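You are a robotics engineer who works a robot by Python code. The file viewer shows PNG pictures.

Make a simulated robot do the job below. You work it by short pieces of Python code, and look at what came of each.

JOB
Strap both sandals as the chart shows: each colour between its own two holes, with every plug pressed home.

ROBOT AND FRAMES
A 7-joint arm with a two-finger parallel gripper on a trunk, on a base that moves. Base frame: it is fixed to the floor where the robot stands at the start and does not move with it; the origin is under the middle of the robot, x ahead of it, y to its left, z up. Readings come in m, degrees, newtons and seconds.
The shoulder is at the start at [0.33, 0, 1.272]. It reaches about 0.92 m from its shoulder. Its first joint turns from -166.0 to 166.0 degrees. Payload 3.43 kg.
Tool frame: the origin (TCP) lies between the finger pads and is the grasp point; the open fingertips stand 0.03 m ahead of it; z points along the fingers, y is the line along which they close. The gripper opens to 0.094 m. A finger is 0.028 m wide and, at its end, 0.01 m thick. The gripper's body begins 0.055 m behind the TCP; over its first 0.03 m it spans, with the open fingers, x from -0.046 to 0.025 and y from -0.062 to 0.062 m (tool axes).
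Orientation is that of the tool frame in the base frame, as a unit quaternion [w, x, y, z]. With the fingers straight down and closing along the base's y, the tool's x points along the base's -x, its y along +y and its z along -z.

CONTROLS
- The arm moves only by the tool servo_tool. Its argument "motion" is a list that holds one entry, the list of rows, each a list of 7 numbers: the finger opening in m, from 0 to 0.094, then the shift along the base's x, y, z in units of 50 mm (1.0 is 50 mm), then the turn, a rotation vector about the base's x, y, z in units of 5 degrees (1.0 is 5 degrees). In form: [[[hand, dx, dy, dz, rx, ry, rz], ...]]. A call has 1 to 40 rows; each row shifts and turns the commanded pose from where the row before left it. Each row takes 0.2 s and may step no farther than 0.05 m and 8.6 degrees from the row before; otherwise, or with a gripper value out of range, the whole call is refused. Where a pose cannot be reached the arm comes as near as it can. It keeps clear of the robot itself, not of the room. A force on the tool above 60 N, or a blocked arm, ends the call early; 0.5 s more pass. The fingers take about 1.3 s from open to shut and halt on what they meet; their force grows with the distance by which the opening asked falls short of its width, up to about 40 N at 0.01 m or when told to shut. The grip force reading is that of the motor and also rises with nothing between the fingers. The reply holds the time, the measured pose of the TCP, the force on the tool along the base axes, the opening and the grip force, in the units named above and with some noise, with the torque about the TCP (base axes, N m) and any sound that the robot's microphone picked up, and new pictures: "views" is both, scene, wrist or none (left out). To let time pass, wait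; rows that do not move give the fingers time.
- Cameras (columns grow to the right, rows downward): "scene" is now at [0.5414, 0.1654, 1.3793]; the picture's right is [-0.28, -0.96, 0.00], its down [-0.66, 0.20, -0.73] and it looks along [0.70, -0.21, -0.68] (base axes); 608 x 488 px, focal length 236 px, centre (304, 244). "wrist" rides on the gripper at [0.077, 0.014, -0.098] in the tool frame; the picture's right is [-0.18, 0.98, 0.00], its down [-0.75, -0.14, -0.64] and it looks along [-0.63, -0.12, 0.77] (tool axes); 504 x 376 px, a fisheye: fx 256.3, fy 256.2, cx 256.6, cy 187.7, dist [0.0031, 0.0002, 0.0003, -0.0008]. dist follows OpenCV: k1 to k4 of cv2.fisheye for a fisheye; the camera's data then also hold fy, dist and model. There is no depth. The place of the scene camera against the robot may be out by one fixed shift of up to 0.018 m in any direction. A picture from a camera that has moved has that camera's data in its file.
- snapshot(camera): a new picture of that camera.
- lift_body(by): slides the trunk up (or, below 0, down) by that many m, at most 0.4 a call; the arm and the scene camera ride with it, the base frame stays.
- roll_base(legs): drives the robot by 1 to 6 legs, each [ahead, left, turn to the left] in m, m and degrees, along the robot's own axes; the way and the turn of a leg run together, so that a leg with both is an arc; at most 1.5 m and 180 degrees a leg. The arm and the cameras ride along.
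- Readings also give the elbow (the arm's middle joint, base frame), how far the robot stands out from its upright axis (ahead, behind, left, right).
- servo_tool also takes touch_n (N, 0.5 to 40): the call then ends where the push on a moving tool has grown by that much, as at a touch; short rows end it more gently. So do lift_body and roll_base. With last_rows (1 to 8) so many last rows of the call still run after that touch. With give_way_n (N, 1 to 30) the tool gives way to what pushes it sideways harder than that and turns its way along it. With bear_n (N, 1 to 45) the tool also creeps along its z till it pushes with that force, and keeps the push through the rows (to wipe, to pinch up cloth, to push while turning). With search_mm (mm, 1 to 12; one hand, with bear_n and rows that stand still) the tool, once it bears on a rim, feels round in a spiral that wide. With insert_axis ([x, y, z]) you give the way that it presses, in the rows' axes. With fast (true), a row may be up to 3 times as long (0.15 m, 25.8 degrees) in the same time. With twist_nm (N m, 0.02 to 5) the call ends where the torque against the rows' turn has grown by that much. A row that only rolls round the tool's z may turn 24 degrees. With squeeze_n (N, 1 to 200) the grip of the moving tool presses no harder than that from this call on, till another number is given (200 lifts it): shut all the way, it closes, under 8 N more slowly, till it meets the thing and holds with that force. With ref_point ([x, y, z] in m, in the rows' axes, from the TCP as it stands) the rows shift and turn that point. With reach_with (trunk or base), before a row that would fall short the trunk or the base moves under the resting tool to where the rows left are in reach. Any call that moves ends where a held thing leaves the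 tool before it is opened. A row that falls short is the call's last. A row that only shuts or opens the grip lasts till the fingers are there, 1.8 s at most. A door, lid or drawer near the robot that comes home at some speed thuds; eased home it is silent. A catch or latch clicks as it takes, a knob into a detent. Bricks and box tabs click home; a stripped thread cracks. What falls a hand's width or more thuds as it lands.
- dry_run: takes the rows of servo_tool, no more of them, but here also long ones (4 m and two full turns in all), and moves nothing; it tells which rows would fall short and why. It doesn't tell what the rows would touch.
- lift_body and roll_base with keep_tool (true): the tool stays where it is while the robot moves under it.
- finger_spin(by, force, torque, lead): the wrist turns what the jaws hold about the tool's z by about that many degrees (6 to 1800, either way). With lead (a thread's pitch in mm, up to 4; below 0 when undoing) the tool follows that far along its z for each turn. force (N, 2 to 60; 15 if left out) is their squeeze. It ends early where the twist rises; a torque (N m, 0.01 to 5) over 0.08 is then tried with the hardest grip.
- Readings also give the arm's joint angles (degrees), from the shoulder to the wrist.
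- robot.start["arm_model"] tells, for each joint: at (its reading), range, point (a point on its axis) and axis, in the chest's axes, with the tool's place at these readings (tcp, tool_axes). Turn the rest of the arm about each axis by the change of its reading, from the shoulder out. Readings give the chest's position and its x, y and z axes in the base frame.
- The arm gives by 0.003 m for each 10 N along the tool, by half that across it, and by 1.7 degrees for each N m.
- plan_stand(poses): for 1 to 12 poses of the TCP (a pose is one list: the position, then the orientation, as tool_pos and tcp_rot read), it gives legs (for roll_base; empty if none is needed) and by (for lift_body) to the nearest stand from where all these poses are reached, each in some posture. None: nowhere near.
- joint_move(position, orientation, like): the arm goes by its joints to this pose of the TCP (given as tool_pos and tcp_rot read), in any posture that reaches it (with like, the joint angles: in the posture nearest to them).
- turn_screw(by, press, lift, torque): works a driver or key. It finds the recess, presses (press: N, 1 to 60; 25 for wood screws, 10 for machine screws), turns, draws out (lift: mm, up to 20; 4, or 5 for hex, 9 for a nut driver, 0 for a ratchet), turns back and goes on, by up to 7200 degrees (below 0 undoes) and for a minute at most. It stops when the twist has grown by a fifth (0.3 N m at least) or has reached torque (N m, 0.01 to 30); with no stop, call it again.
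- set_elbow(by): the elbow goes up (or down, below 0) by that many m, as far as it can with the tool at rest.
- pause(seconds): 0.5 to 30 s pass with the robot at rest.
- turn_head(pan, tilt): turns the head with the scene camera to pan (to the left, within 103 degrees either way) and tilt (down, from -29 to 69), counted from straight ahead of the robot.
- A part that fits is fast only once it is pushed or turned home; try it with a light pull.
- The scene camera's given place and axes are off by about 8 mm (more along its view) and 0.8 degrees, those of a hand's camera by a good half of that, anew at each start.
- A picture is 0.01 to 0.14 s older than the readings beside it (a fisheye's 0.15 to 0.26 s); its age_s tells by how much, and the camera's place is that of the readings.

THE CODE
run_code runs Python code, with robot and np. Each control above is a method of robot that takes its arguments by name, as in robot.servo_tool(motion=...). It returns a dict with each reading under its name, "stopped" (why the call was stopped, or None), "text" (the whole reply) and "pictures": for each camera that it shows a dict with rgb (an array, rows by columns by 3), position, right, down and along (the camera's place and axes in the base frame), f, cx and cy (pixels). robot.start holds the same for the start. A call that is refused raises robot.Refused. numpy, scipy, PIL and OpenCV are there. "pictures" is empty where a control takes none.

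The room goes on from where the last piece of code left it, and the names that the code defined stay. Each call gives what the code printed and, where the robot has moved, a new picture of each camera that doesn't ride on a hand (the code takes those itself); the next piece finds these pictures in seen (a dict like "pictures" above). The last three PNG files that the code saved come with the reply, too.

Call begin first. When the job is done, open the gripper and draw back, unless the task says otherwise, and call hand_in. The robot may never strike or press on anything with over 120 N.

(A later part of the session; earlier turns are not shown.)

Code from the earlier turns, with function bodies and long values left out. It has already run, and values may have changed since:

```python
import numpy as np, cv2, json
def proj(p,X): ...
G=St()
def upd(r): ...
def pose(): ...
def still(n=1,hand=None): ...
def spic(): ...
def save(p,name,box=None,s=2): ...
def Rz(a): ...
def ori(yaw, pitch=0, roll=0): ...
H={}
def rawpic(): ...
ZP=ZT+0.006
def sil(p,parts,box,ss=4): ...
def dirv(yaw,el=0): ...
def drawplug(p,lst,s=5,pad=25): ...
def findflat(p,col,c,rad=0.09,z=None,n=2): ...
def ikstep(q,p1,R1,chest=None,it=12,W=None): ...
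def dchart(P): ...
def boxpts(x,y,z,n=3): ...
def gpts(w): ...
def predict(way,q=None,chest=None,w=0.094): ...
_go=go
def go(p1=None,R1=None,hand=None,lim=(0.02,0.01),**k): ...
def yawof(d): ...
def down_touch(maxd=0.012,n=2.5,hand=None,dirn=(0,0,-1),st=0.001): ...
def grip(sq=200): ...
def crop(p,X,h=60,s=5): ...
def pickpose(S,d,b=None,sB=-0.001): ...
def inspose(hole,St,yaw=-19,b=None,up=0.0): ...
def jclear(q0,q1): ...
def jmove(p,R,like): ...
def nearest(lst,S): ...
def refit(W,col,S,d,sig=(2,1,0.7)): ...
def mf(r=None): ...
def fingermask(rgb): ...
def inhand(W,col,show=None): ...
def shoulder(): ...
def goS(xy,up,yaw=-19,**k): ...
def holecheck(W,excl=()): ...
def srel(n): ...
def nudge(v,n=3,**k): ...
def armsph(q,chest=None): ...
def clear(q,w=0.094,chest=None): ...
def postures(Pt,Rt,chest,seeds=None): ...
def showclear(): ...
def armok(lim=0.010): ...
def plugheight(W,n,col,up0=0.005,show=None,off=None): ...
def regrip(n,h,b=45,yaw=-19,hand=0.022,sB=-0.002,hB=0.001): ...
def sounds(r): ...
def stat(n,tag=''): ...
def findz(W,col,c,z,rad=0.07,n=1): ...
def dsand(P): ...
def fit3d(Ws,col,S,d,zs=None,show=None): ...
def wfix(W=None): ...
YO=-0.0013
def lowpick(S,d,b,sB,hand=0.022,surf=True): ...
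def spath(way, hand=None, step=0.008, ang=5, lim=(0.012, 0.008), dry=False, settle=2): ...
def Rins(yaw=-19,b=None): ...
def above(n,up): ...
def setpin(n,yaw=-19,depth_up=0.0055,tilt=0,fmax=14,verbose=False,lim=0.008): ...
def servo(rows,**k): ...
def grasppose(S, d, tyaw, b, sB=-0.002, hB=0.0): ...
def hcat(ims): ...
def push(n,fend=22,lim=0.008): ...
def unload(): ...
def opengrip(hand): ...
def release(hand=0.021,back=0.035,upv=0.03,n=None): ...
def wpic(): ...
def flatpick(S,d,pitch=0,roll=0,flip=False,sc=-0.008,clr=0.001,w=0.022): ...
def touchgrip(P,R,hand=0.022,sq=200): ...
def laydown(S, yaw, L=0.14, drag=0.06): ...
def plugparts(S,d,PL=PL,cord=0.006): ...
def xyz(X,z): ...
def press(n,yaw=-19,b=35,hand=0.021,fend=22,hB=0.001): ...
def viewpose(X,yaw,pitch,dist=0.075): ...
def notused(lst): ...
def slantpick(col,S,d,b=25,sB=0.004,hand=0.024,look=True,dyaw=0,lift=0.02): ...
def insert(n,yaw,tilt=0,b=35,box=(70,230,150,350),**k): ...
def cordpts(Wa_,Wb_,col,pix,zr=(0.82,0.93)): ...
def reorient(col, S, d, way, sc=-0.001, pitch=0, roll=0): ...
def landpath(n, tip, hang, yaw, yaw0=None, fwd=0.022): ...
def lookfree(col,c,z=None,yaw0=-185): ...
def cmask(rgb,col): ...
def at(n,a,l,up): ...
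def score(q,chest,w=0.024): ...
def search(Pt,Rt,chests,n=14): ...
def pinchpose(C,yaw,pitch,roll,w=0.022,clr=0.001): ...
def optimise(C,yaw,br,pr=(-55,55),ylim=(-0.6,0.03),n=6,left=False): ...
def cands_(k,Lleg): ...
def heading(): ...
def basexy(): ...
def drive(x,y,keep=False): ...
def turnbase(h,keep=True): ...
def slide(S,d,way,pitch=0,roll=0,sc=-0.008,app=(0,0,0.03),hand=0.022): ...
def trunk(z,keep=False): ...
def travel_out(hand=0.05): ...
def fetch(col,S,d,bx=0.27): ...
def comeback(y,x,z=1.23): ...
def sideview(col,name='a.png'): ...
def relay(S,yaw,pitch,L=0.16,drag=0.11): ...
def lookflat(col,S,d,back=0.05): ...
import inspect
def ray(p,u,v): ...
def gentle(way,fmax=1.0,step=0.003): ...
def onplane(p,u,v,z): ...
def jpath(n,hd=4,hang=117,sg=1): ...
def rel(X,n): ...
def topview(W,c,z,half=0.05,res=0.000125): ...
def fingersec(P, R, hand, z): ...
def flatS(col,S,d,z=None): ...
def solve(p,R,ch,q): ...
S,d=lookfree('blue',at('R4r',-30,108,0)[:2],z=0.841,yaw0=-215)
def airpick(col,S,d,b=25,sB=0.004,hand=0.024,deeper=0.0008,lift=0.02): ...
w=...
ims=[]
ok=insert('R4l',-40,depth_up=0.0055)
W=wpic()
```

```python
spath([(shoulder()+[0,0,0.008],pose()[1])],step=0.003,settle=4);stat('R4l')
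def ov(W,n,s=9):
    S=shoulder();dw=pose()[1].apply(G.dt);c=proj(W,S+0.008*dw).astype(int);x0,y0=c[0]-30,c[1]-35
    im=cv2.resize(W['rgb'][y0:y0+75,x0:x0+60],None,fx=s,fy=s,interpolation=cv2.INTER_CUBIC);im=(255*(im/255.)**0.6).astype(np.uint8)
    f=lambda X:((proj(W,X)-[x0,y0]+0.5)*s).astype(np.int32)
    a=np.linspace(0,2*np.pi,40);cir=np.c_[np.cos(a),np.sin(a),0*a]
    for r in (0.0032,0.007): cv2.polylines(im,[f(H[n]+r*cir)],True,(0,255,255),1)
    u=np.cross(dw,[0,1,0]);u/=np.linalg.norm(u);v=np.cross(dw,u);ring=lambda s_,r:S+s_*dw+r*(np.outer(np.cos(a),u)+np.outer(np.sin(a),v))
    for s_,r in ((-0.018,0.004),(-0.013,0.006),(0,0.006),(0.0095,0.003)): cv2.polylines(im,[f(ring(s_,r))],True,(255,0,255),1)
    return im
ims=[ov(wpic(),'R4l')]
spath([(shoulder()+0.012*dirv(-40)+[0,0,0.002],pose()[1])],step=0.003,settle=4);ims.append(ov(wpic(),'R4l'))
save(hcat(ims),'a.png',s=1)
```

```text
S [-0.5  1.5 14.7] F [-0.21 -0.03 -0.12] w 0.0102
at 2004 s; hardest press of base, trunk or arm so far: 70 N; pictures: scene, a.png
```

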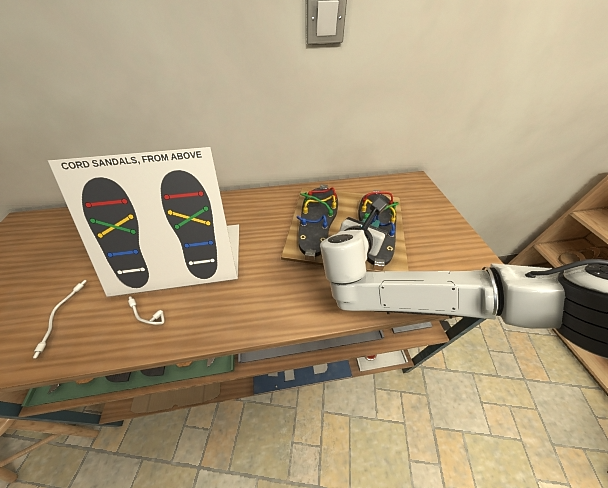

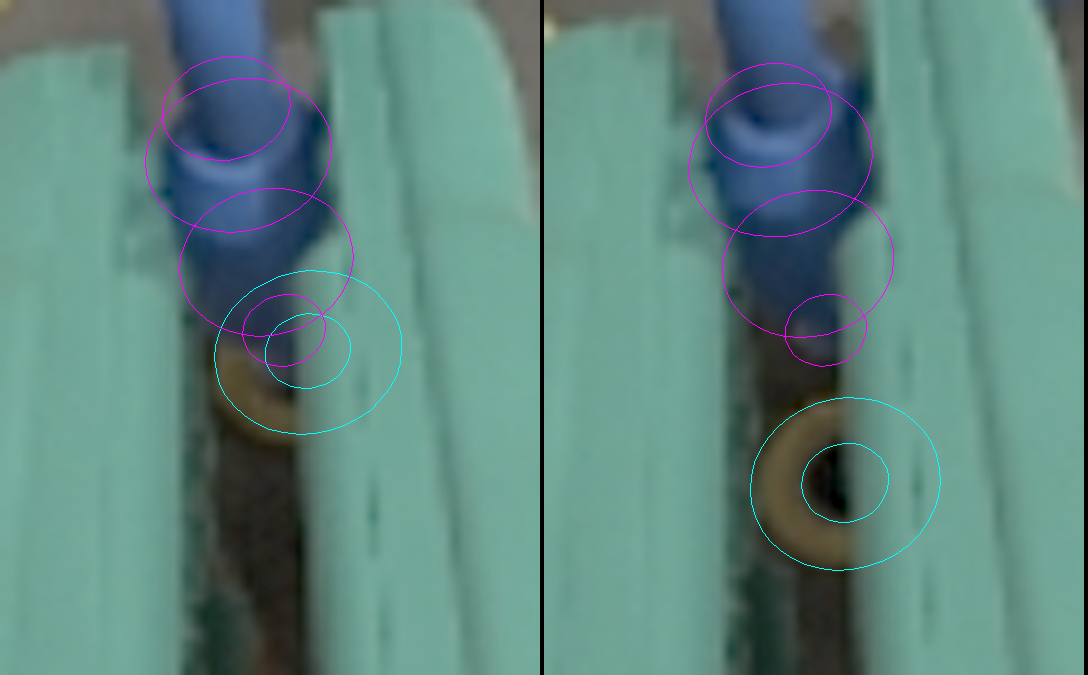

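```python
_hc=holecheck
def holecheck(W,excl=()):
    o=_hc(W,excl)
    return o if getattr(G,'hoff',None) is None else G.hoff
G.hoff=0.0008*dirv(-60)
ok=insert('R4l',-40,depth_up=0.0055);print(ok);G.hoff=None
W=wpic();save(W,'b.png',box=(130,20,480,290),s=3)
```

```text
rings 2 [-0.392   0.6548  0.    ] [0.1501 0.0966 0.    ]
15.0/-0 14.1/0 12.6/-0 10.3/0 10.2/2 8.3/2 7.9/4 6.2/4 6.0/5 4.6/6
set S [ 1.9 -0.3  4.6] F [1.89 0.65 6.4 ] w 0.0102   
{'aw': 0.364, 'ac': 0.196, 'at': 0.042, 'gw': 0.289, 'gc': 0.219} [41.5, 64.3, -118.3, 95.9, -1.8, -96.0, -62.0] elbow [0.7429, -0.6161, 1.0493]
5.3/0 5.3/4 5.1/7 3.5/9 3.9/11 1.0/10 -1.3/9 SNAP -1.7/12 -1.7/13 -1.5/18 -1.5/19 -1.6/24
pressed S [ 1.4  0.5 -1.6] F [-3.73 -0.42 24.27] w 0.0102   
snap True
opened S [ 0.5  1.5 -1.6] F [0.04 0.11 0.08] w 0.0202   
True
at 2039 s; hardest press of base, trunk or arm so far: 70 N; pictures: scene, a.png, b.png
```

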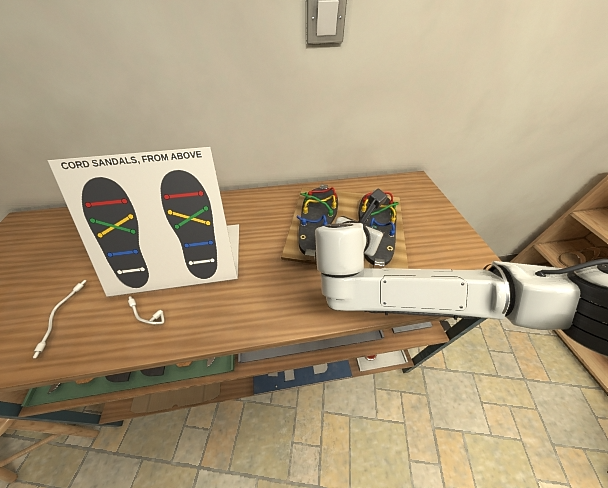

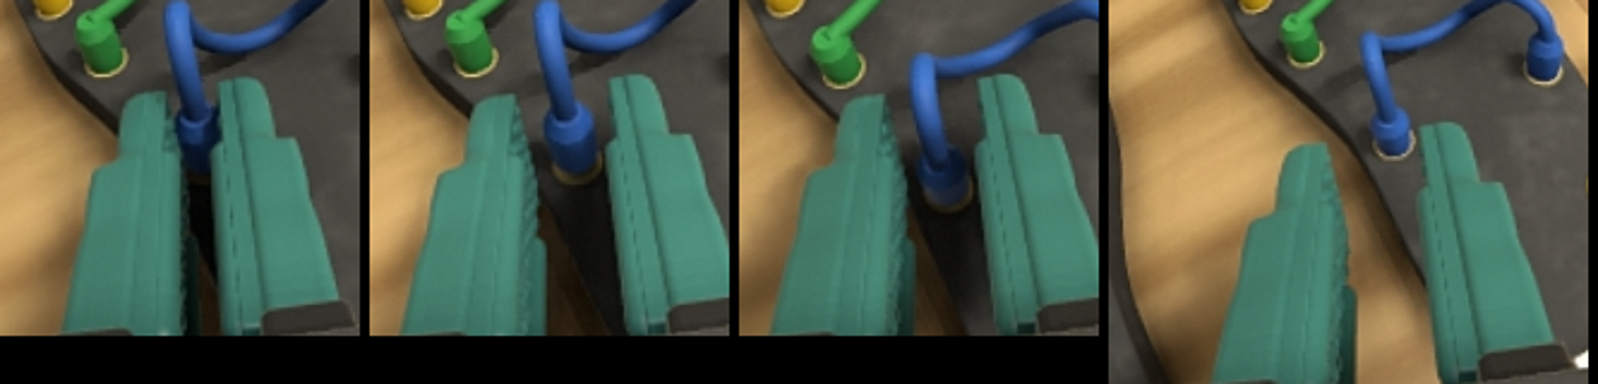

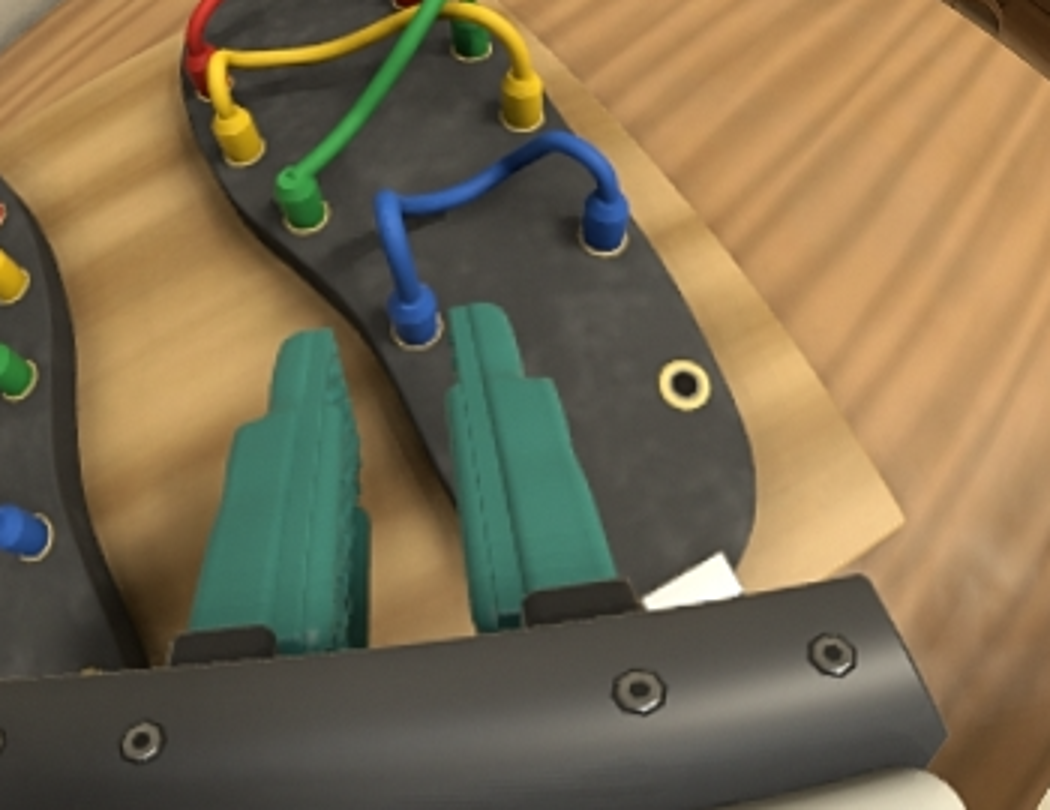

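```python
go(pose()[0]+[-0.02,0.01,0.05],hand=0.05,quiet=True)
travel_out();trunk(1.31);print(basexy(),heading())
drive(0.13,0.0);upd(robot.turn_head(pan=0,tilt=55))
go([0.93,0.10,1.03],ori(-270,10),hand=0.06,quiet=True);showclear()
R=ori(-335,25);P=np.array([0.975,0.095,ZP])-R.apply([-0.02,0.003,0.11]);print(predict([(P,R)],w=0.06));go(P,R,quiet=True);showclear()
W=wpic();fp=findflat(W,'white',np.array([0.965,0.08]),rad=0.09,n=3);save(W,'b.png',s=2)
```

```text
[ 0.1451 -0.4321] 0.7105022984324679
base [0.1304 0.0018] 0.4 None
{'aw': 0.398, 'ac': 0.181, 'at': 0.295, 'gw': 0.408, 'gc': 0.115} [45.0, 74.1, -90.6, 118.8, 78.6, -87.6, -16.4] elbow [0.7425, -0.2201, 1.2059]
(array([  64.,   48., -108.,  124.,   31.,  -81.,   38.]), np.float64(0.0), {'aw': 0.406, 'ac': 0.171, 'at': 0.171, 'gw': 0.409, 'gc': 0.077})
{'aw': 0.476, 'ac': 0.171, 'at': 0.171, 'gw': 0.432, 'gc': 0.076} [63.9, 48.0, -107.3, 124.1, 31.2, -81.3, 37.4] elbow [0.6138, -0.2223, 1.0512]
white [0.994  0.1141 0.8263] yaw 30.6 sc 0.64 e 0.124
white [0.9491 0.0436 0.8263] yaw -32.6 sc 0.45 e 0.210
white [0.9805 0.1064 0.8263] yaw -150.0 sc 0.44 e 0.171
at 2055 s; hardest press of base, trunk or arm so far: 70 N; pictures: scene, b.png
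```

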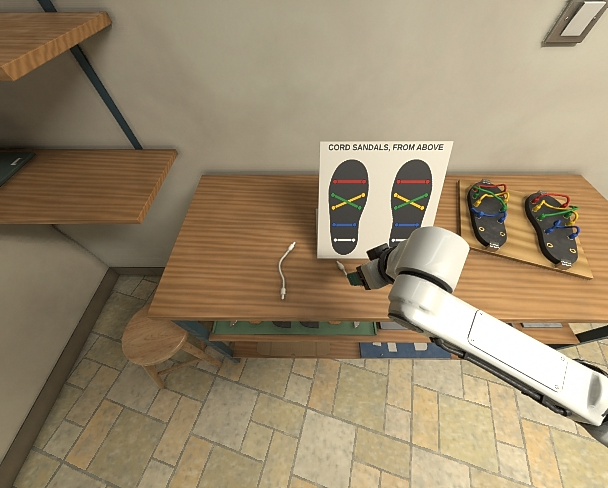

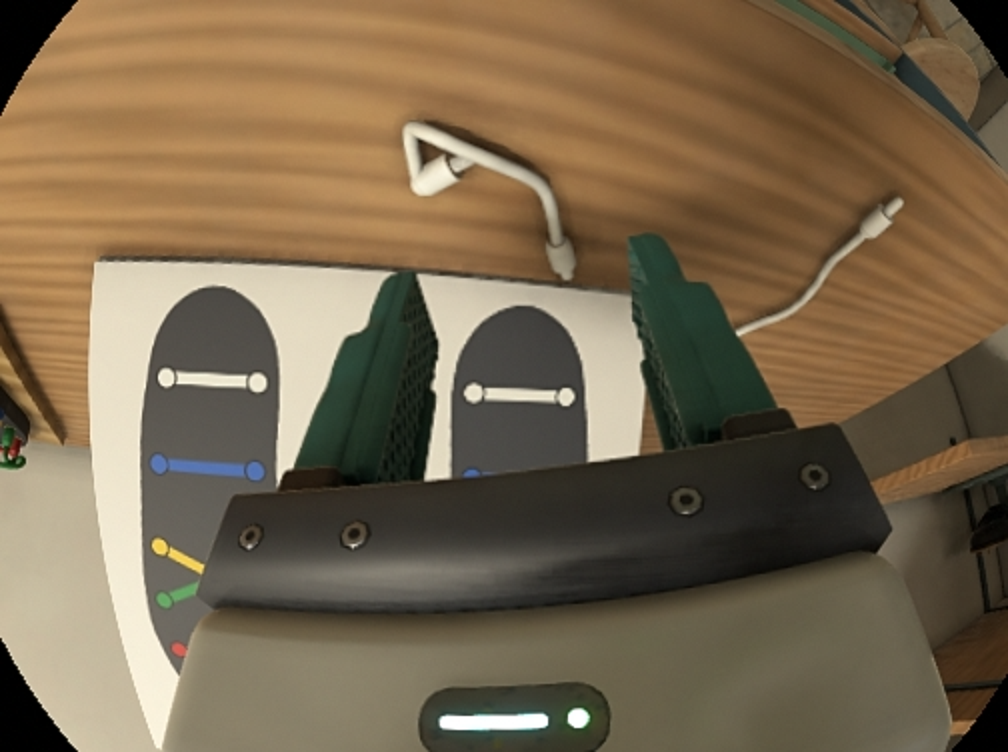

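```python
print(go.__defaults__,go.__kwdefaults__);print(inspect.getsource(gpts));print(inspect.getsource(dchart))
S,d=fp[0]
go(S-0.025*d+[0,0,0.06],ori(yawof(d)-360,25),hand=0.04,quiet=True);showclear()
W=wpic();S,d=refit(W,'white',S,d);print(S,yawof(d));save(drawplug(W,[(S,d)],pad=60,s=5),'a.png',s=1)
for dy in (0,-8,-15):
    dg=Rz(dy).apply(d);P,R=pickpose(S-0.011*d+0.011*dg,dg,25,0.004);print(dy,predict([(P+[0,0,0.02],R),(P,R)],w=0.022))
```

```text
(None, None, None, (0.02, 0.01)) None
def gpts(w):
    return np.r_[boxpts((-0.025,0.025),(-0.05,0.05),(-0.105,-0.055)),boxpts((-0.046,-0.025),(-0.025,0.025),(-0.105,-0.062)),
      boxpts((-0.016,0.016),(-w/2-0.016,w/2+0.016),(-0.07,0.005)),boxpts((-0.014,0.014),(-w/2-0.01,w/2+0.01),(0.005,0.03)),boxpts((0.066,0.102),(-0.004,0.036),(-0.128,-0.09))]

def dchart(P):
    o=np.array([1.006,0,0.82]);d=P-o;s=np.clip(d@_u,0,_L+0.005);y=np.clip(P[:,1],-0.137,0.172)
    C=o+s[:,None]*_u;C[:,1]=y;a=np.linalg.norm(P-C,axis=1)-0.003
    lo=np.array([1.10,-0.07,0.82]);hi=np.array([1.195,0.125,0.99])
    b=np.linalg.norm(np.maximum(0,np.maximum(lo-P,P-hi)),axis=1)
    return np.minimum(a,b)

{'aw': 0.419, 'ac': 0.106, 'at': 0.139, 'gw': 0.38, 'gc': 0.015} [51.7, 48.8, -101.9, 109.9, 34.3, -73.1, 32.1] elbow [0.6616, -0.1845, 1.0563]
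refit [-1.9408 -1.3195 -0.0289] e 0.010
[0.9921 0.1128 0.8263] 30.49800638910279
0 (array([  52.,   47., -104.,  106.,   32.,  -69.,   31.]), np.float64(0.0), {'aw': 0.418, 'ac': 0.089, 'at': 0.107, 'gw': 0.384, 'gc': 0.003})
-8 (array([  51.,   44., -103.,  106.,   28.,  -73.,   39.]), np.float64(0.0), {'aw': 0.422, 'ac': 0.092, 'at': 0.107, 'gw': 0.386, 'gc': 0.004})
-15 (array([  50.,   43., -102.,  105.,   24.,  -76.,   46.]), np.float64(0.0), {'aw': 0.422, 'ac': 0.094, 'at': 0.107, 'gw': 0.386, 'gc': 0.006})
at 2057 s; hardest press of base, trunk or arm so far: 70 N; pictures: scene, a.png
```

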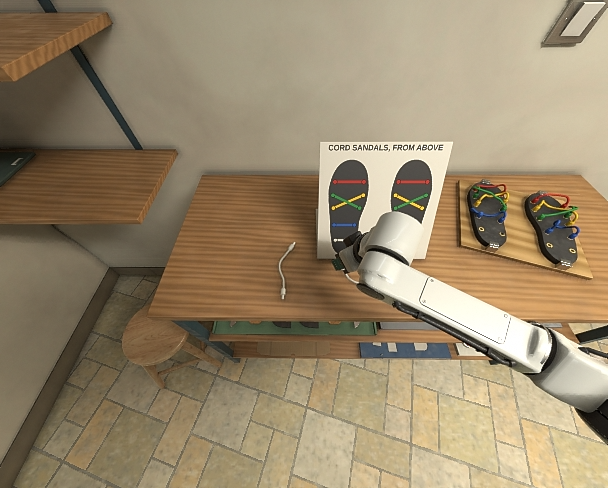

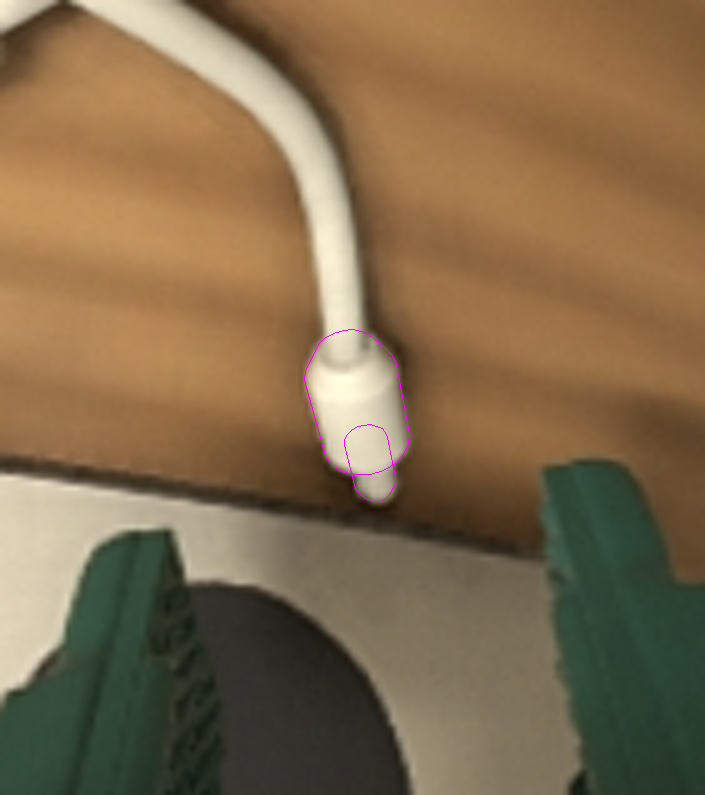

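```python
for pit,sc in ((10,-0.012),(12,-0.014),(15,-0.013)):
    P,R=pinchpose(S+sc*d,yawof(d),pit,0);print(pit,sc,predict([(P+[0,0,0.03],R),(P,R)],w=0.022), R.inv().apply(S-P))
```

```text
10 -0.012 (array([ 40.,  53., -97.,  98.,  47., -80.,  31.]), np.float64(0.0), {'aw': 0.381, 'ac': 0.065, 'at': 0.116, 'gw': 0.366, 'gc': -0.002}) [-0.0069 -0.0013  0.0286]
12 -0.014 (array([ 41.,  52., -98.,  99.,  45., -79.,  31.]), np.float64(0.0), {'aw': 0.388, 'ac': 0.07, 'at': 0.116, 'gw': 0.37, 'gc': -0.001}) [-0.0078 -0.0013  0.0295]
15 -0.013 (array([ 43.,  51., -99., 101.,  42., -77.,  32.]), np.float64(0.0001), {'aw': 0.395, 'ac': 0.073, 'at': 0.115, 'gw': 0.372, 'gc': -0.002}) [-0.0052 -0.0013  0.03  ]
at 2057 s; hardest press of base, trunk or arm so far: 70 N; pictures: none, as the robot has not moved
```

```python
dg=Rz(-12).apply(d);Sp=S-0.011*d+0.011*dg
P,R=pinchpose(Sp-0.019*dg,yawof(dg),0,0);q,e,m=predict([(P+[-0.01,0,0.03],R),(P+[0,0,0.015],R),(P,R)],w=0.022);print(q,e,m)
if m['gc']>=0.005:
    go(P+[-0.01,0,0.035],R,hand=0.022,quiet=True);go(P+[0,0,0.015],R,step=0.006,quiet=True,lim=(0.02,0.005))
    save(drawplug(wpic(),[(S,d)],pad=60,s=4),'a.png',s=1)
    ok=touchgrip(P,R);print(ok)
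    p,R=pose();G.St=R.inv().apply(Sp-p);G.St[1]=YO;G.dt=R.inv().apply(dg);y0=yawof(dg)
    spath([(shoulder()+[-0.003,0,0.004],R)],step=0.004,lim=(0.02,0.003))
    spath([(np.array([0.975,0.135,ZP+0.005]),Rz(45-y0)*R),(np.array([0.965,0.165,ZP+0.005]),Rz(65-y0)*R)],step=0.006,lim=(0.02,0.004))
    nudge([0,0,-0.003]);opengrip(0.024);go(pose()[0]+[0,0,0.03],quiet=True,step=0.008)
    go(*viewpose(np.array([0.95,0.13,ZP]),-300,15,0.11),hand=0.06,quiet=True);showclear()
    W=wpic();fp=findflat(W,'white',np.array([0.955,0.14]),rad=0.07,n=2);save(W,'b.png',s=2)
```

```text
[ 34.  53. -92.  92.  53. -90.  41.] 0.0 {'aw': 0.357, 'ac': 0.056, 'at': 0.116, 'gw': 0.364, 'gc': 0.009}
touch err [ 0.1148  0.675  -0.6   ] [-0.59  1.87  4.03]
w 0.0104
True
{'aw': 0.428, 'ac': 0.144, 'at': 0.189, 'gw': 0.412, 'gc': 0.064} [52.6, 58.1, -99.4, 117.4, 55.7, -82.2, 5.6] elbow [0.6823, -0.22, 1.105]
white [0.9649 0.1619 0.8263] yaw 64.4 sc 0.79 e 0.028
white [0.9578 0.1479 0.8263] yaw -117.8 sc 0.57 e 0.116
at 2079 s; hardest press of base, trunk or arm so far: 70 N; pictures: scene, a.png, b.png
```

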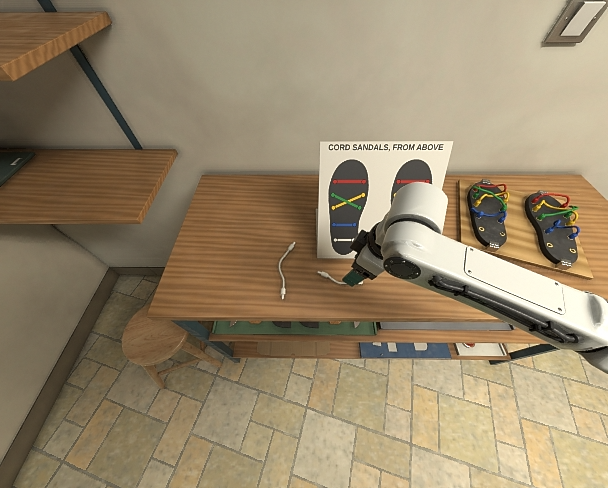

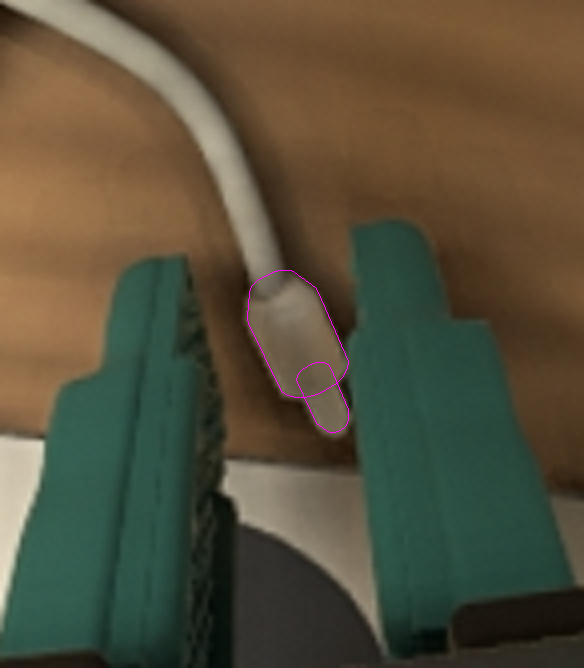

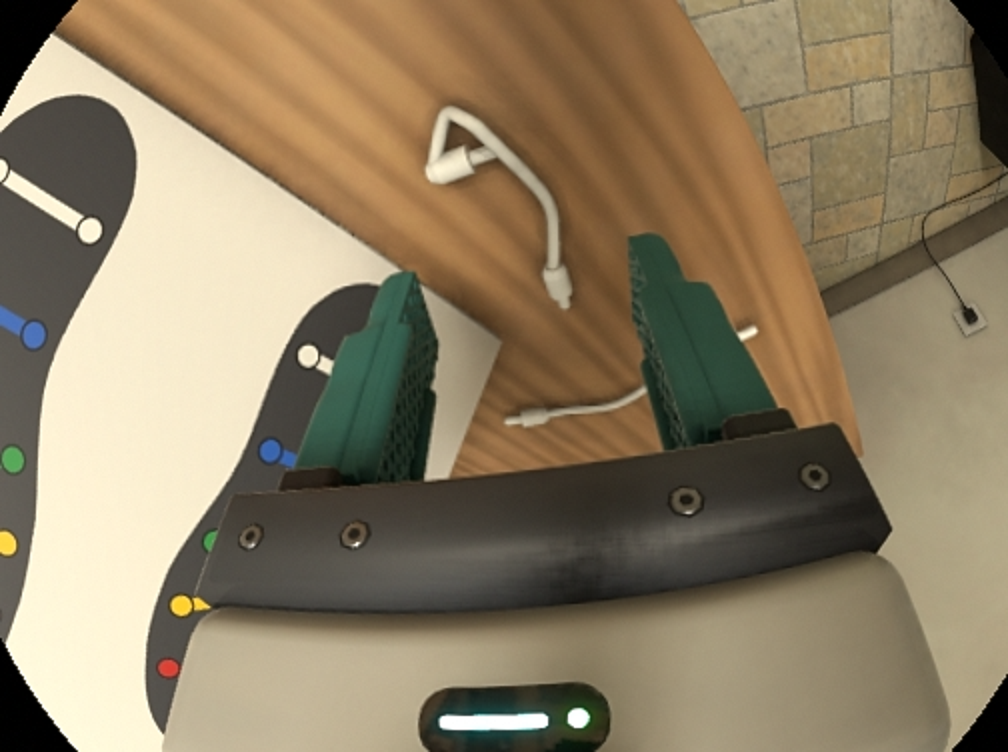

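```python
S,d=fp[0]
go(S-0.025*d+[0,0,0.06],ori(yawof(d)-360,25),hand=0.04,quiet=True);W=wpic();S,d=refit(W,'white',S,d)
slantpick('white',S,d,b=25,look=False);showclear();ims=G.ims
s=shoulder()
w=[(s+[-0.015,-0.02,0.07],ori(yawof(d)-360,25)),(np.array([0.93,0.14,1.0]),ori(-280,15)),(np.array([0.92,0.16,1.1]),ori(-270,5))]
print(spath(w,dry=True));spath(w,step=0.012);servo(still(6))
A=spic();save(hcat(ims+[crop(A,shoulder()-[0,0,0.05],50,4)]),'a.png',s=1.2);showclear()
```

```text
refit [0.5679 2.6988 0.2114] e 0.035
refit [ 0.1746 -0.2071  0.2361] e 0.141
touch: err mm [-0.1196 -0.098   0.2941] along -0.1 [2.68 0.4  2.88]
grip w 0.0105 along -1.1 [ 1.11 -0.84  3.07]
St [-8.6491 -1.3    34.3506] b 25.2
{'aw': 0.414, 'ac': 0.098, 'at': 0.127, 'gw': 0.391, 'gc': 0.037} [47.9, 51.0, -100.1, 106.9, 51.7, -68.0, -3.4] elbow [0.6788, -0.1826, 1.0684]
(array([ 35.,  82., -79., 120.,  89., -98.,  -6.]), np.float64(0.0001), {'aw': 0.411, 'ac': 0.1, 'at': 0.133, 'gw': 0.391, 'gc': 0.04})
{'aw': 0.413, 'ac': 0.246, 'at': 0.378, 'gw': 0.423, 'gc': 0.2} [35.5, 82.6, -78.7, 120.1, 89.8, -98.1, -5.9] elbow [0.785, -0.177, 1.2615]
at 2101 s; hardest press of base, trunk or arm so far: 70 N; pictures: scene, a.png
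```

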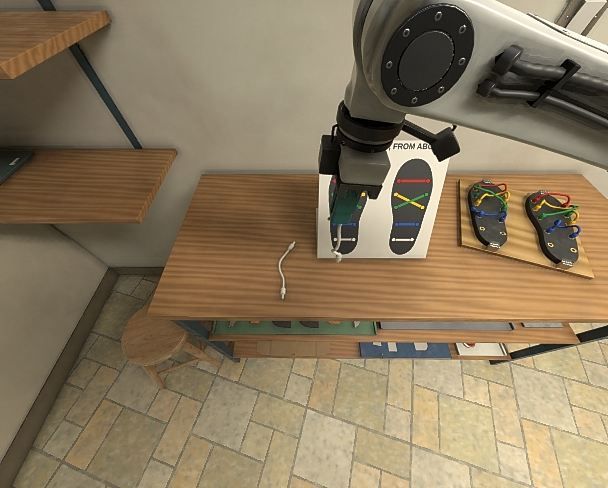

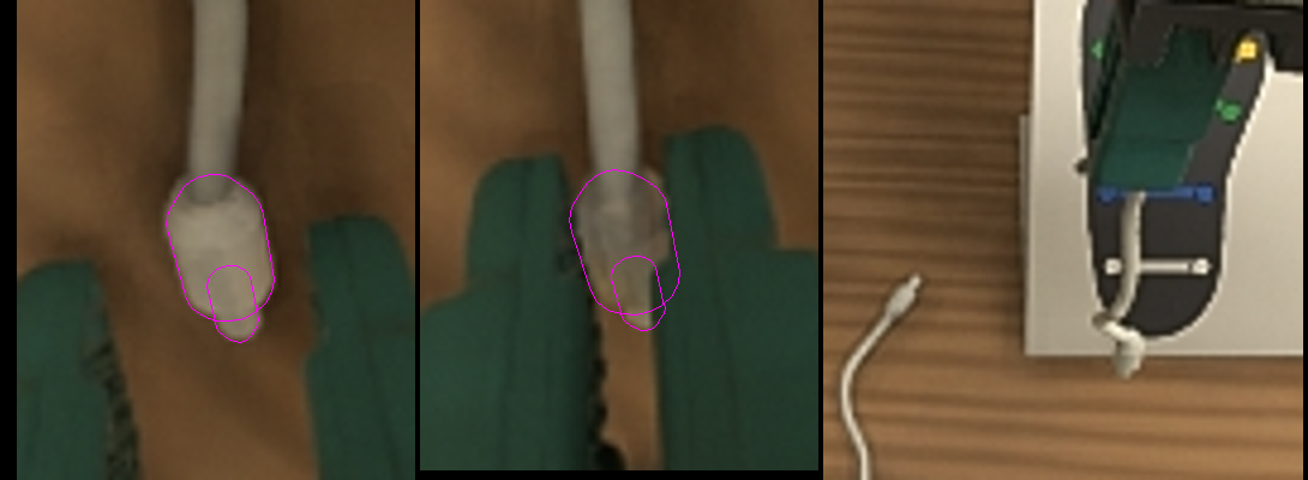

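```python
spath([(np.array([0.92,0.12,1.14]),ori(-200,0))],step=0.02)
spath([(np.array([0.93,0.0,1.15]),ori(-200,0))],step=0.02)
drive(0.13,-0.42);trunk(1.23);upd(robot.turn_head(pan=-10,tilt=50))
w=[(at('L5r',-70,60,150),Rins(10)),(at('L5r',-70,70,150),Rins(55))]
print(spath(w,dry=True));spath(w,step=0.01);servo(still(5));showclear()
def showhang(f,hang,name='a.png'):
    A=spic();S=shoulder();big=cv2.resize(A['rgb'],None,fx=8,fy=8,interpolation=cv2.INTER_CUBIC)
    for X in [S,S+0.02*f,S+0.02*f-[0,0,hang]]:
        u=(proj(A,X)+0.5)*8;cv2.circle(big,(int(u[0]),int(u[1])),4,(255,0,255),-1)
    c=((proj(A,S-[0,0,0.03])+0.5)*8).astype(int);save(big[c[1]-300:c[1]+300,c[0]-330:c[0]+330],name,s=1)
showhang(dirv(55),0.07)
```

```text
base [ 0.1277 -0.4224] -0.3 None
(array([  52.,   87., -117.,  109.,    1.,   -5., -101.]), np.float64(0.0), {'aw': 0.387, 'ac': 0.223, 'at': 0.168, 'gw': 0.336, 'gc': 0.136})
{'aw': 0.388, 'ac': 0.245, 'at': 0.17, 'gw': 0.337, 'gc': 0.138} [52.0, 87.8, -116.5, 109.5, 1.2, -4.8, -100.7] elbow [0.7125, -0.6949, 1.1966]
at 2121 s; hardest press of base, trunk or arm so far: 70 N; pictures: scene, a.png
```

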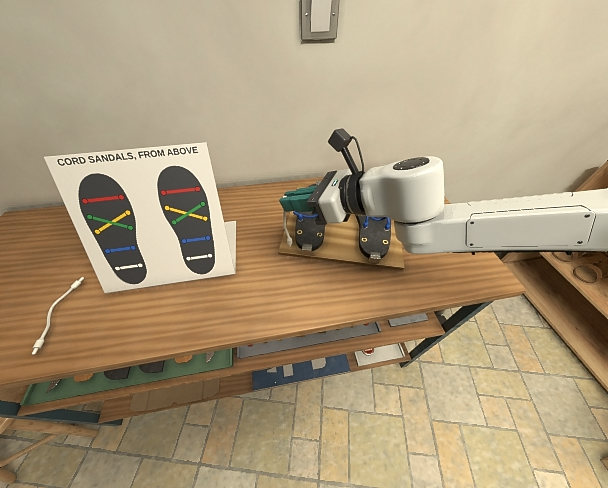

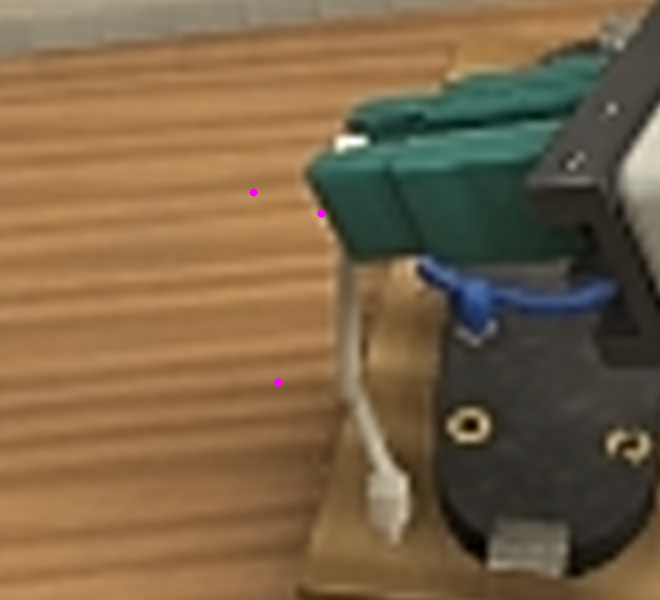

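```python
w=[(at('L5r',-70,70,150),Rins(0)),(at('L5r',-70,70,150),ori(-200,-10)),(at('L5r',-70,70,150),ori(-215,50))]
print(spath(w,dry=True));spath(w,step=0.01,ang=5);servo(still(5));showclear()
showhang(-dirv(-215),0.09);save(wpic(),'b.png',box=(130,0,420,260),s=3)
```

```text
(array([   1.,   92., -116.,   21.,  156., -109., -122.]), np.float64(0.028), {'aw': 0.167, 'ac': 0.138, 'at': 0.176, 'gw': 0.193, 'gc': 0.112})
Traceback (most recent call last):
  File "code194", line 2, in <module>
    print(spath(w,dry=True));spath(w,step=0.01,ang=5);servo(still(5));showclear()
                             ~~~~~^^^^^^^^^^^^^^^^^^^
  File "code50", line 21, in spath
    if 'every row' not in t: raise RuntimeError(t)
                             ^^^^^^^^^^^^^^^^^^^^^
RuntimeError: would fall short: row 35, 36 (row 35: joint 6 at its end (1 is at the shoulder); short by 0.003 m and 5.0 degrees; no clear posture reaches the last pose from here; it does with the base 0.1 m ahead and 0.0 to the left; it does with the tool turned by [16.0, -11.0, -23.0] degrees about the base axes; with reach_with the robot looks for a place from which the rows are in reach)
at 2121 s; hardest press of base, trunk or arm so far: 70 N; pictures: scene
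```

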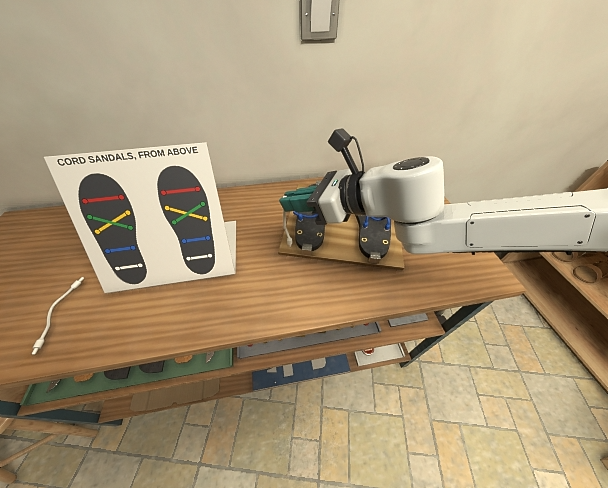

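```python
X=at('L5r',-80,70,160)
w=[(X,Rins(0)),(X,ori(-215,-10)),(X,ori(-270,25)),(X,ori(-270,60))]
print(spath(w,dry=True));spath(w[:3],step=0.01,ang=5);servo(still(4));showhang(-dirv(-270),0.09,'a.png')
spath(w[3:],ang=5);servo(still(5));showclear()
showhang(-dirv(-270),0.09,'c.png');save(wpic(),'b.png',box=(130,0,420,260),s=2)
```

```text
(array([ 31.,  46., -42.,  95.,  89., -90., -46.]), np.float64(0.0), {'aw': 0.299, 'ac': 0.155, 'at': 0.144, 'gw': 0.289, 'gc': 0.123})
{'aw': 0.306, 'ac': 0.237, 'at': 0.175, 'gw': 0.314, 'gc': 0.139} [39.3, 54.6, -58.8, 94.8, 98.7, -78.2, -47.4] elbow [0.7199, -0.6003, 1.0329]
at 2134 s; hardest press of base, trunk or arm so far: 70 N; pictures: scene, a.png, c.png, b.png
```

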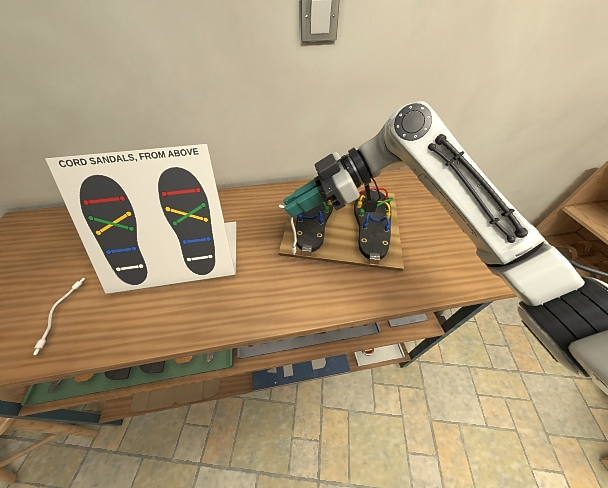

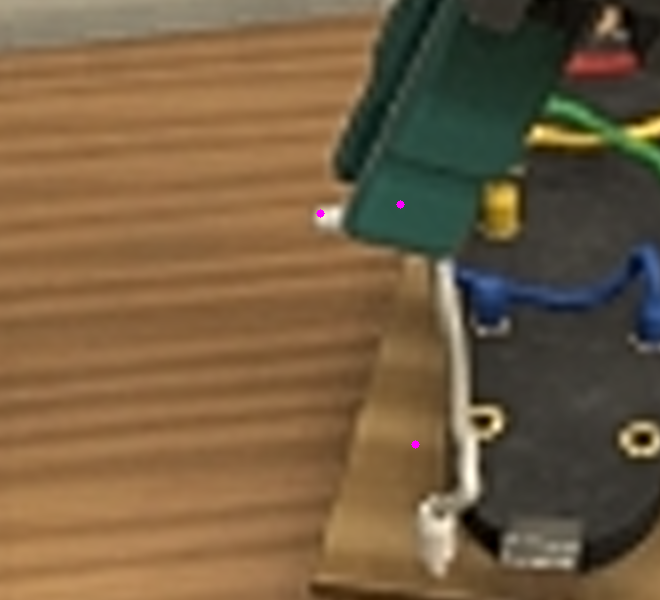

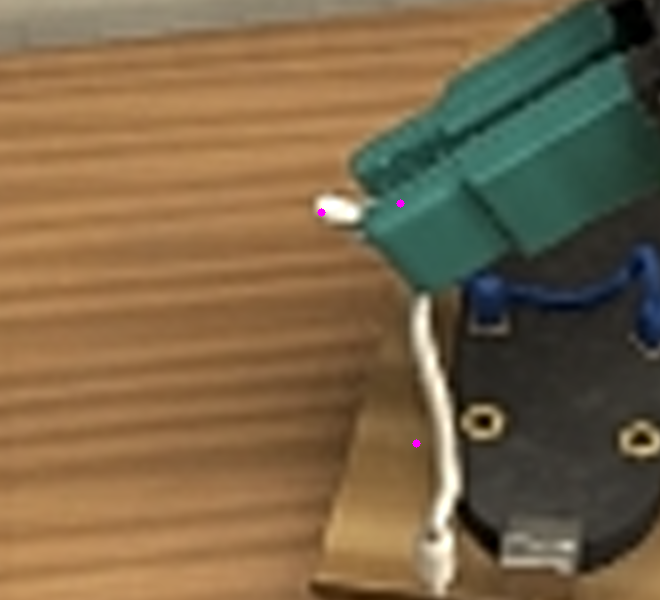

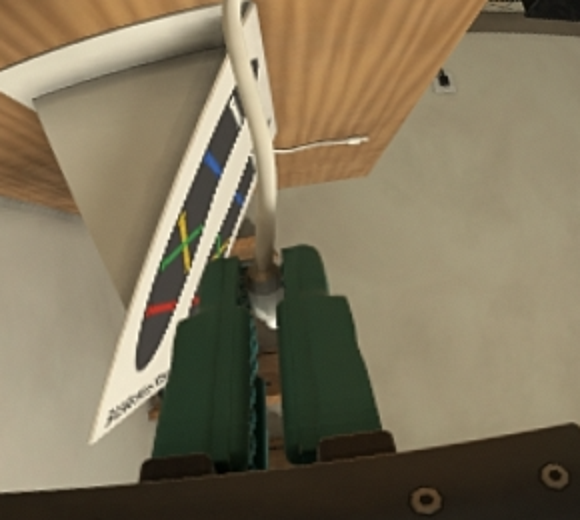

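```python
X=at('R5r',-40,135,160);Rl=ori(-138,-28)
w=[(at('L5r',-80,70,160),ori(-270,25)),(at('L5r',-60,20,160),ori(-200,0)),(X,ori(-160,-15)),(at('R5r',-13,138,140),Rl)]
w2=[(at('R5r',-13,126,104),Rl),(at('R5r',-8,80,68),Rl),(at('R5r',0,-8,26),Rl),(at('R5r',0,-6,27),Rins(42)),(at('R5r',0,0,24),Rins(42))]
print(spath(w,dry=True));print(spath(w+w2,dry=True))
spath(w,step=0.01);servo(still(5));showclear();showhang(dirv(42),0.124)
```

```text
(array([  48.,   75.,  -82.,  109.,   70.,  -75., -164.]), np.float64(0.0), {'aw': 0.281, 'ac': 0.185, 'at': 0.184, 'gw': 0.255, 'gc': 0.134})
(array([  73.,   83., -126.,  106.,   62.,    7., -172.]), np.float64(0.0008), {'aw': 0.281, 'ac': 0.185, 'at': 0.097, 'gw': 0.255, 'gc': 0.134})
{'aw': 0.339, 'ac': 0.279, 'at': 0.241, 'gw': 0.279, 'gc': 0.223} [48.6, 75.3, -82.4, 108.8, 71.0, -74.7, -163.9] elbow [0.7191, -0.6698, 1.1393]
at 2143 s; hardest press of base, trunk or arm so far: 70 N; pictures: scene, a.png
```

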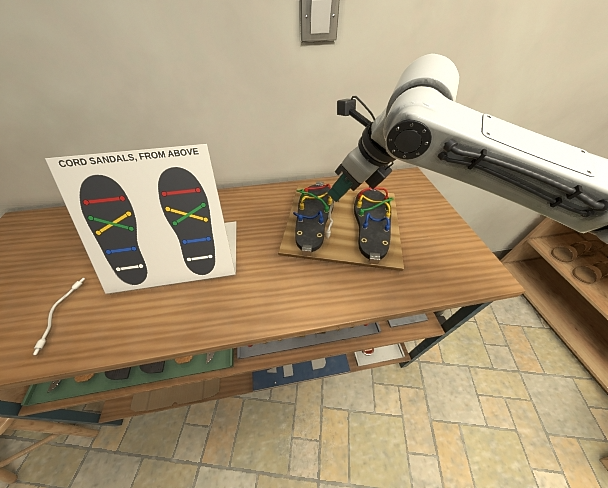

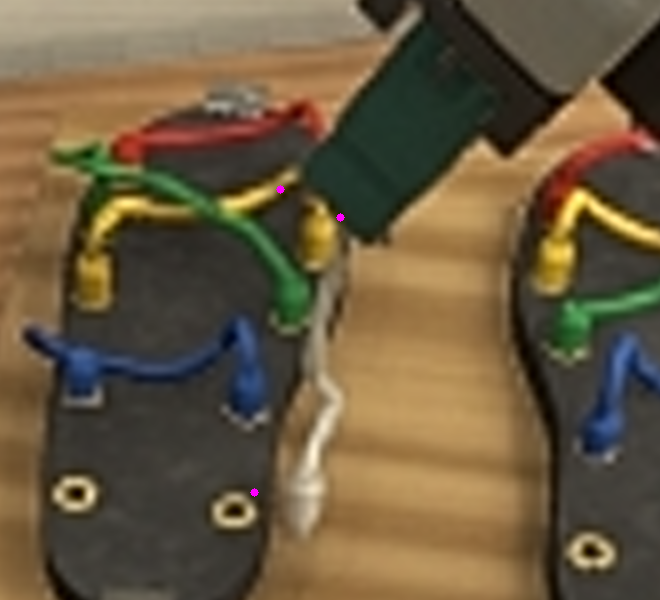

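```python
Rl=ori(-146,-32)
w2=[(at('R5r',-15,134,130),Rl),(at('R5r',-14,124,108),Rl),(at('R5r',-8,78,70),Rl),(at('R5r',0,-10,26),Rl)]
w3=[(at('R5r',0,-8,27),Rins(32)),(at('R5r',0,0,24),Rins(32))]
print(spath(w2,dry=True));print(spath(w2+w3,dry=True))
spath(w2,step=0.006);showclear();a=wpic()['rgb'][20:300,60:400]
spath(w3,step=0.006,ang=4);showclear();stat('R5r')
A=spic();save(crop(A,shoulder()-[0.0,-0.05,0.02],40,8),'a.png',s=1);save(hcat([a,wpic()['rgb'][20:300,60:400]]),'b.png',s=2.2)
```

```text
(array([  70.,   68.,  -97.,  110.,   63.,  -60., -172.]), np.float64(0.0001), {'aw': 0.347, 'ac': 0.281, 'at': 0.132, 'gw': 0.285, 'gc': 0.223})
(array([  84.,   61., -111.,  112.,   47.,  -19., -172.]), np.float64(0.0001), {'aw': 0.347, 'ac': 0.281, 'at': 0.097, 'gw': 0.285, 'gc': 0.223})
{'aw': 0.389, 'ac': 0.404, 'at': 0.132, 'gw': 0.326, 'gc': 0.362} [69.9, 67.4, -96.5, 110.2, 62.4, -60.4, -172.5] elbow [0.6075, -0.7341, 1.0812]
{'aw': 0.437, 'ac': 0.428, 'at': 0.097, 'gw': 0.353, 'gc': 0.36} [84.1, 61.5, -112.1, 111.5, 46.6, -17.8, -170.1] elbow [0.5256, -0.7387, 1.0411]
 S [-0.8 -0.4 24.5] F [ 0.18  0.5  -0.07] w 0.0105
at 2154 s; hardest press of base, trunk or arm so far: 70 N; pictures: scene, a.png, b.png
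```

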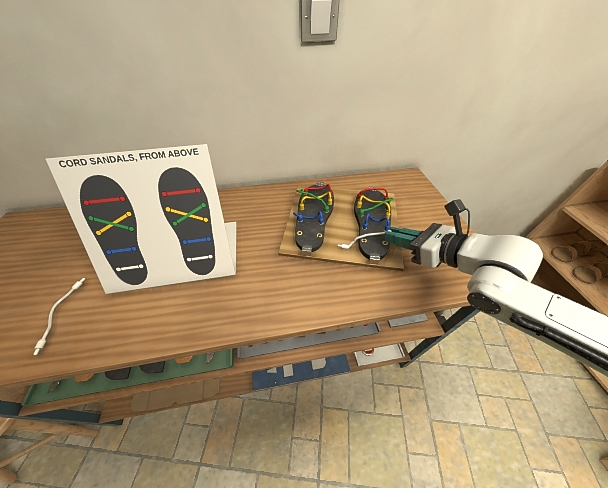

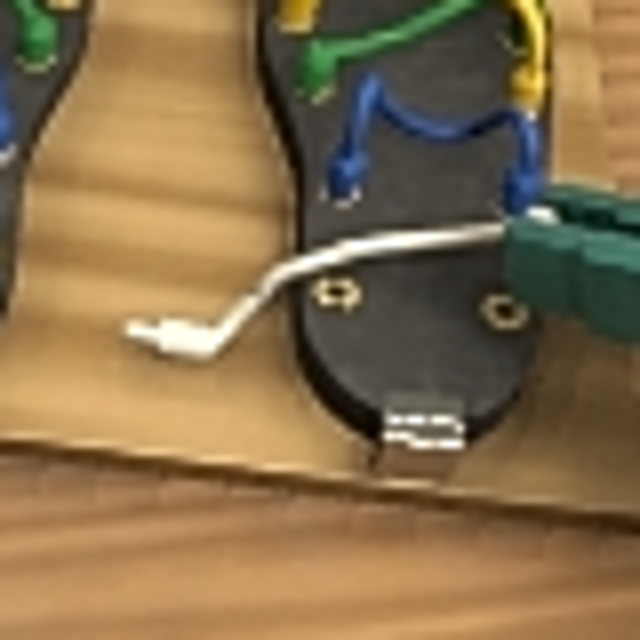

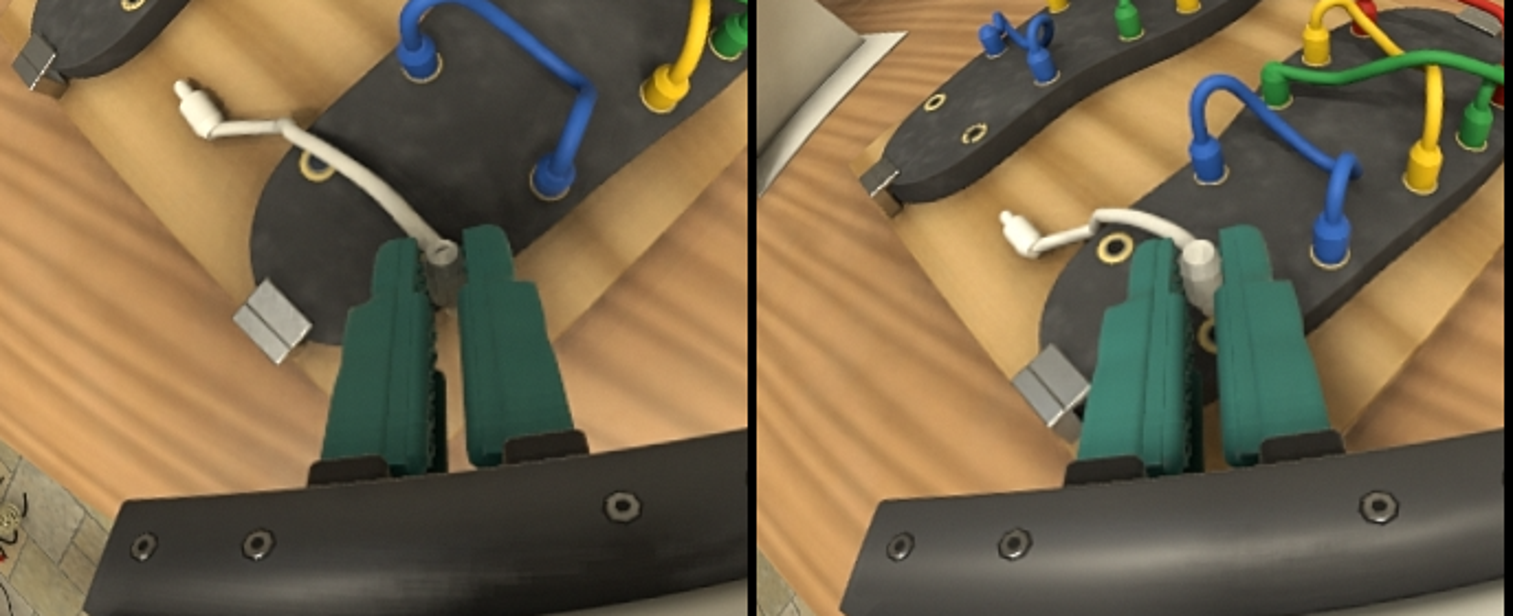

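```python
spath([(at('R5r',0,0,30),Rins(32))]);turnbase(-14);showclear();spath([(at('R5r',0,0,24),Rins(30))]);showclear()
Pi,Ri,_,_=regrip('R5r',0.005,b=35,yaw=30,sB=-0.003);print(predict([(Pi,Ri)],w=0.021))
```

```text
base [ 0.1282 -0.4218] -13.9 None
{'aw': 0.436, 'ac': 0.426, 'at': 0.102, 'gw': 0.351, 'gc': 0.358} [65.3, 51.2, -108.2, 113.9, 31.1, -28.0, -161.7] elbow [0.5388, -0.7726, 0.9871]
{'aw': 0.44, 'ac': 0.423, 'at': 0.097, 'gw': 0.353, 'gc': 0.359} [66.1, 49.2, -108.5, 114.0, 27.5, -29.6, -159.3] elbow [0.528, -0.7648, 0.978]
(array([  60.,   55., -107.,  113.,   32.,  -38., -156.]), np.float64(0.0001), {'aw': 0.422, 'ac': 0.412, 'at': 0.098, 'gw': 0.342, 'gc': 0.351})
at 2158 s; hardest press of base, trunk or arm so far: 70 N; pictures: scene
```

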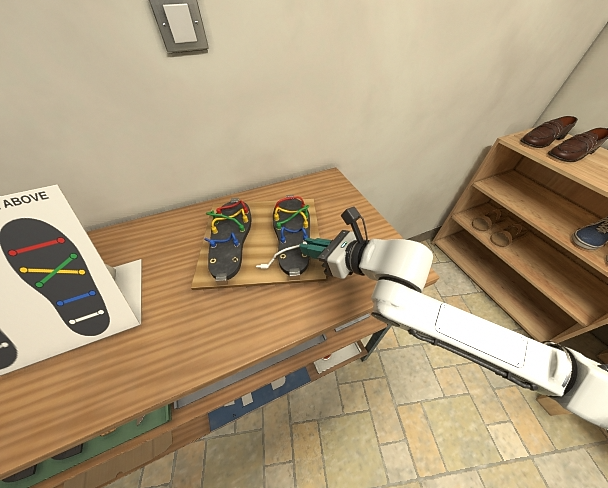

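```python
ok=insert('R5r',30,depth_up=0.0055);print(ok)
W=wpic();save(W,'b.png',box=(60,20,420,290),s=3)
```

```text
rings 1 [0.9888 2.4221 0.    ] [0. 0. 0.]
16.1/0 16.5/-0 14.8/-0 11.8/-0 11.1/-0 9.7/-0 7.7/1 7.5/3 7.4/5 7.5/7 4.6/4
set S [0.3 1.  4.6] F [-1.67  0.42  3.55] w 0.0105   
{'aw': 0.439, 'ac': 0.421, 'at': 0.078, 'gw': 0.353, 'gc': 0.36} [64.7, 52.2, -113.1, 110.0, 20.0, -23.3, -149.9] elbow [0.5381, -0.7732, 0.992]
4.8/3 4.1/4 4.7/6 2.0/8 2.0/10 2.0/12 -1.2/10 SNAP -1.0/11 -1.0/14 -1.1/17 -1.2/18 -1.2/22 -1.2/25
pressed S [-0.8 -1.  -1.2] F [-4.71 -0.61 25.28] w 0.0105   
snap True
opened S [-0.7 -0.9 -1.4] F [0.15 0.1  0.27] w 0.0207   
True
at 2195 s; hardest press of base, trunk or arm so far: 70 N; pictures: scene, a.png, b.png
```

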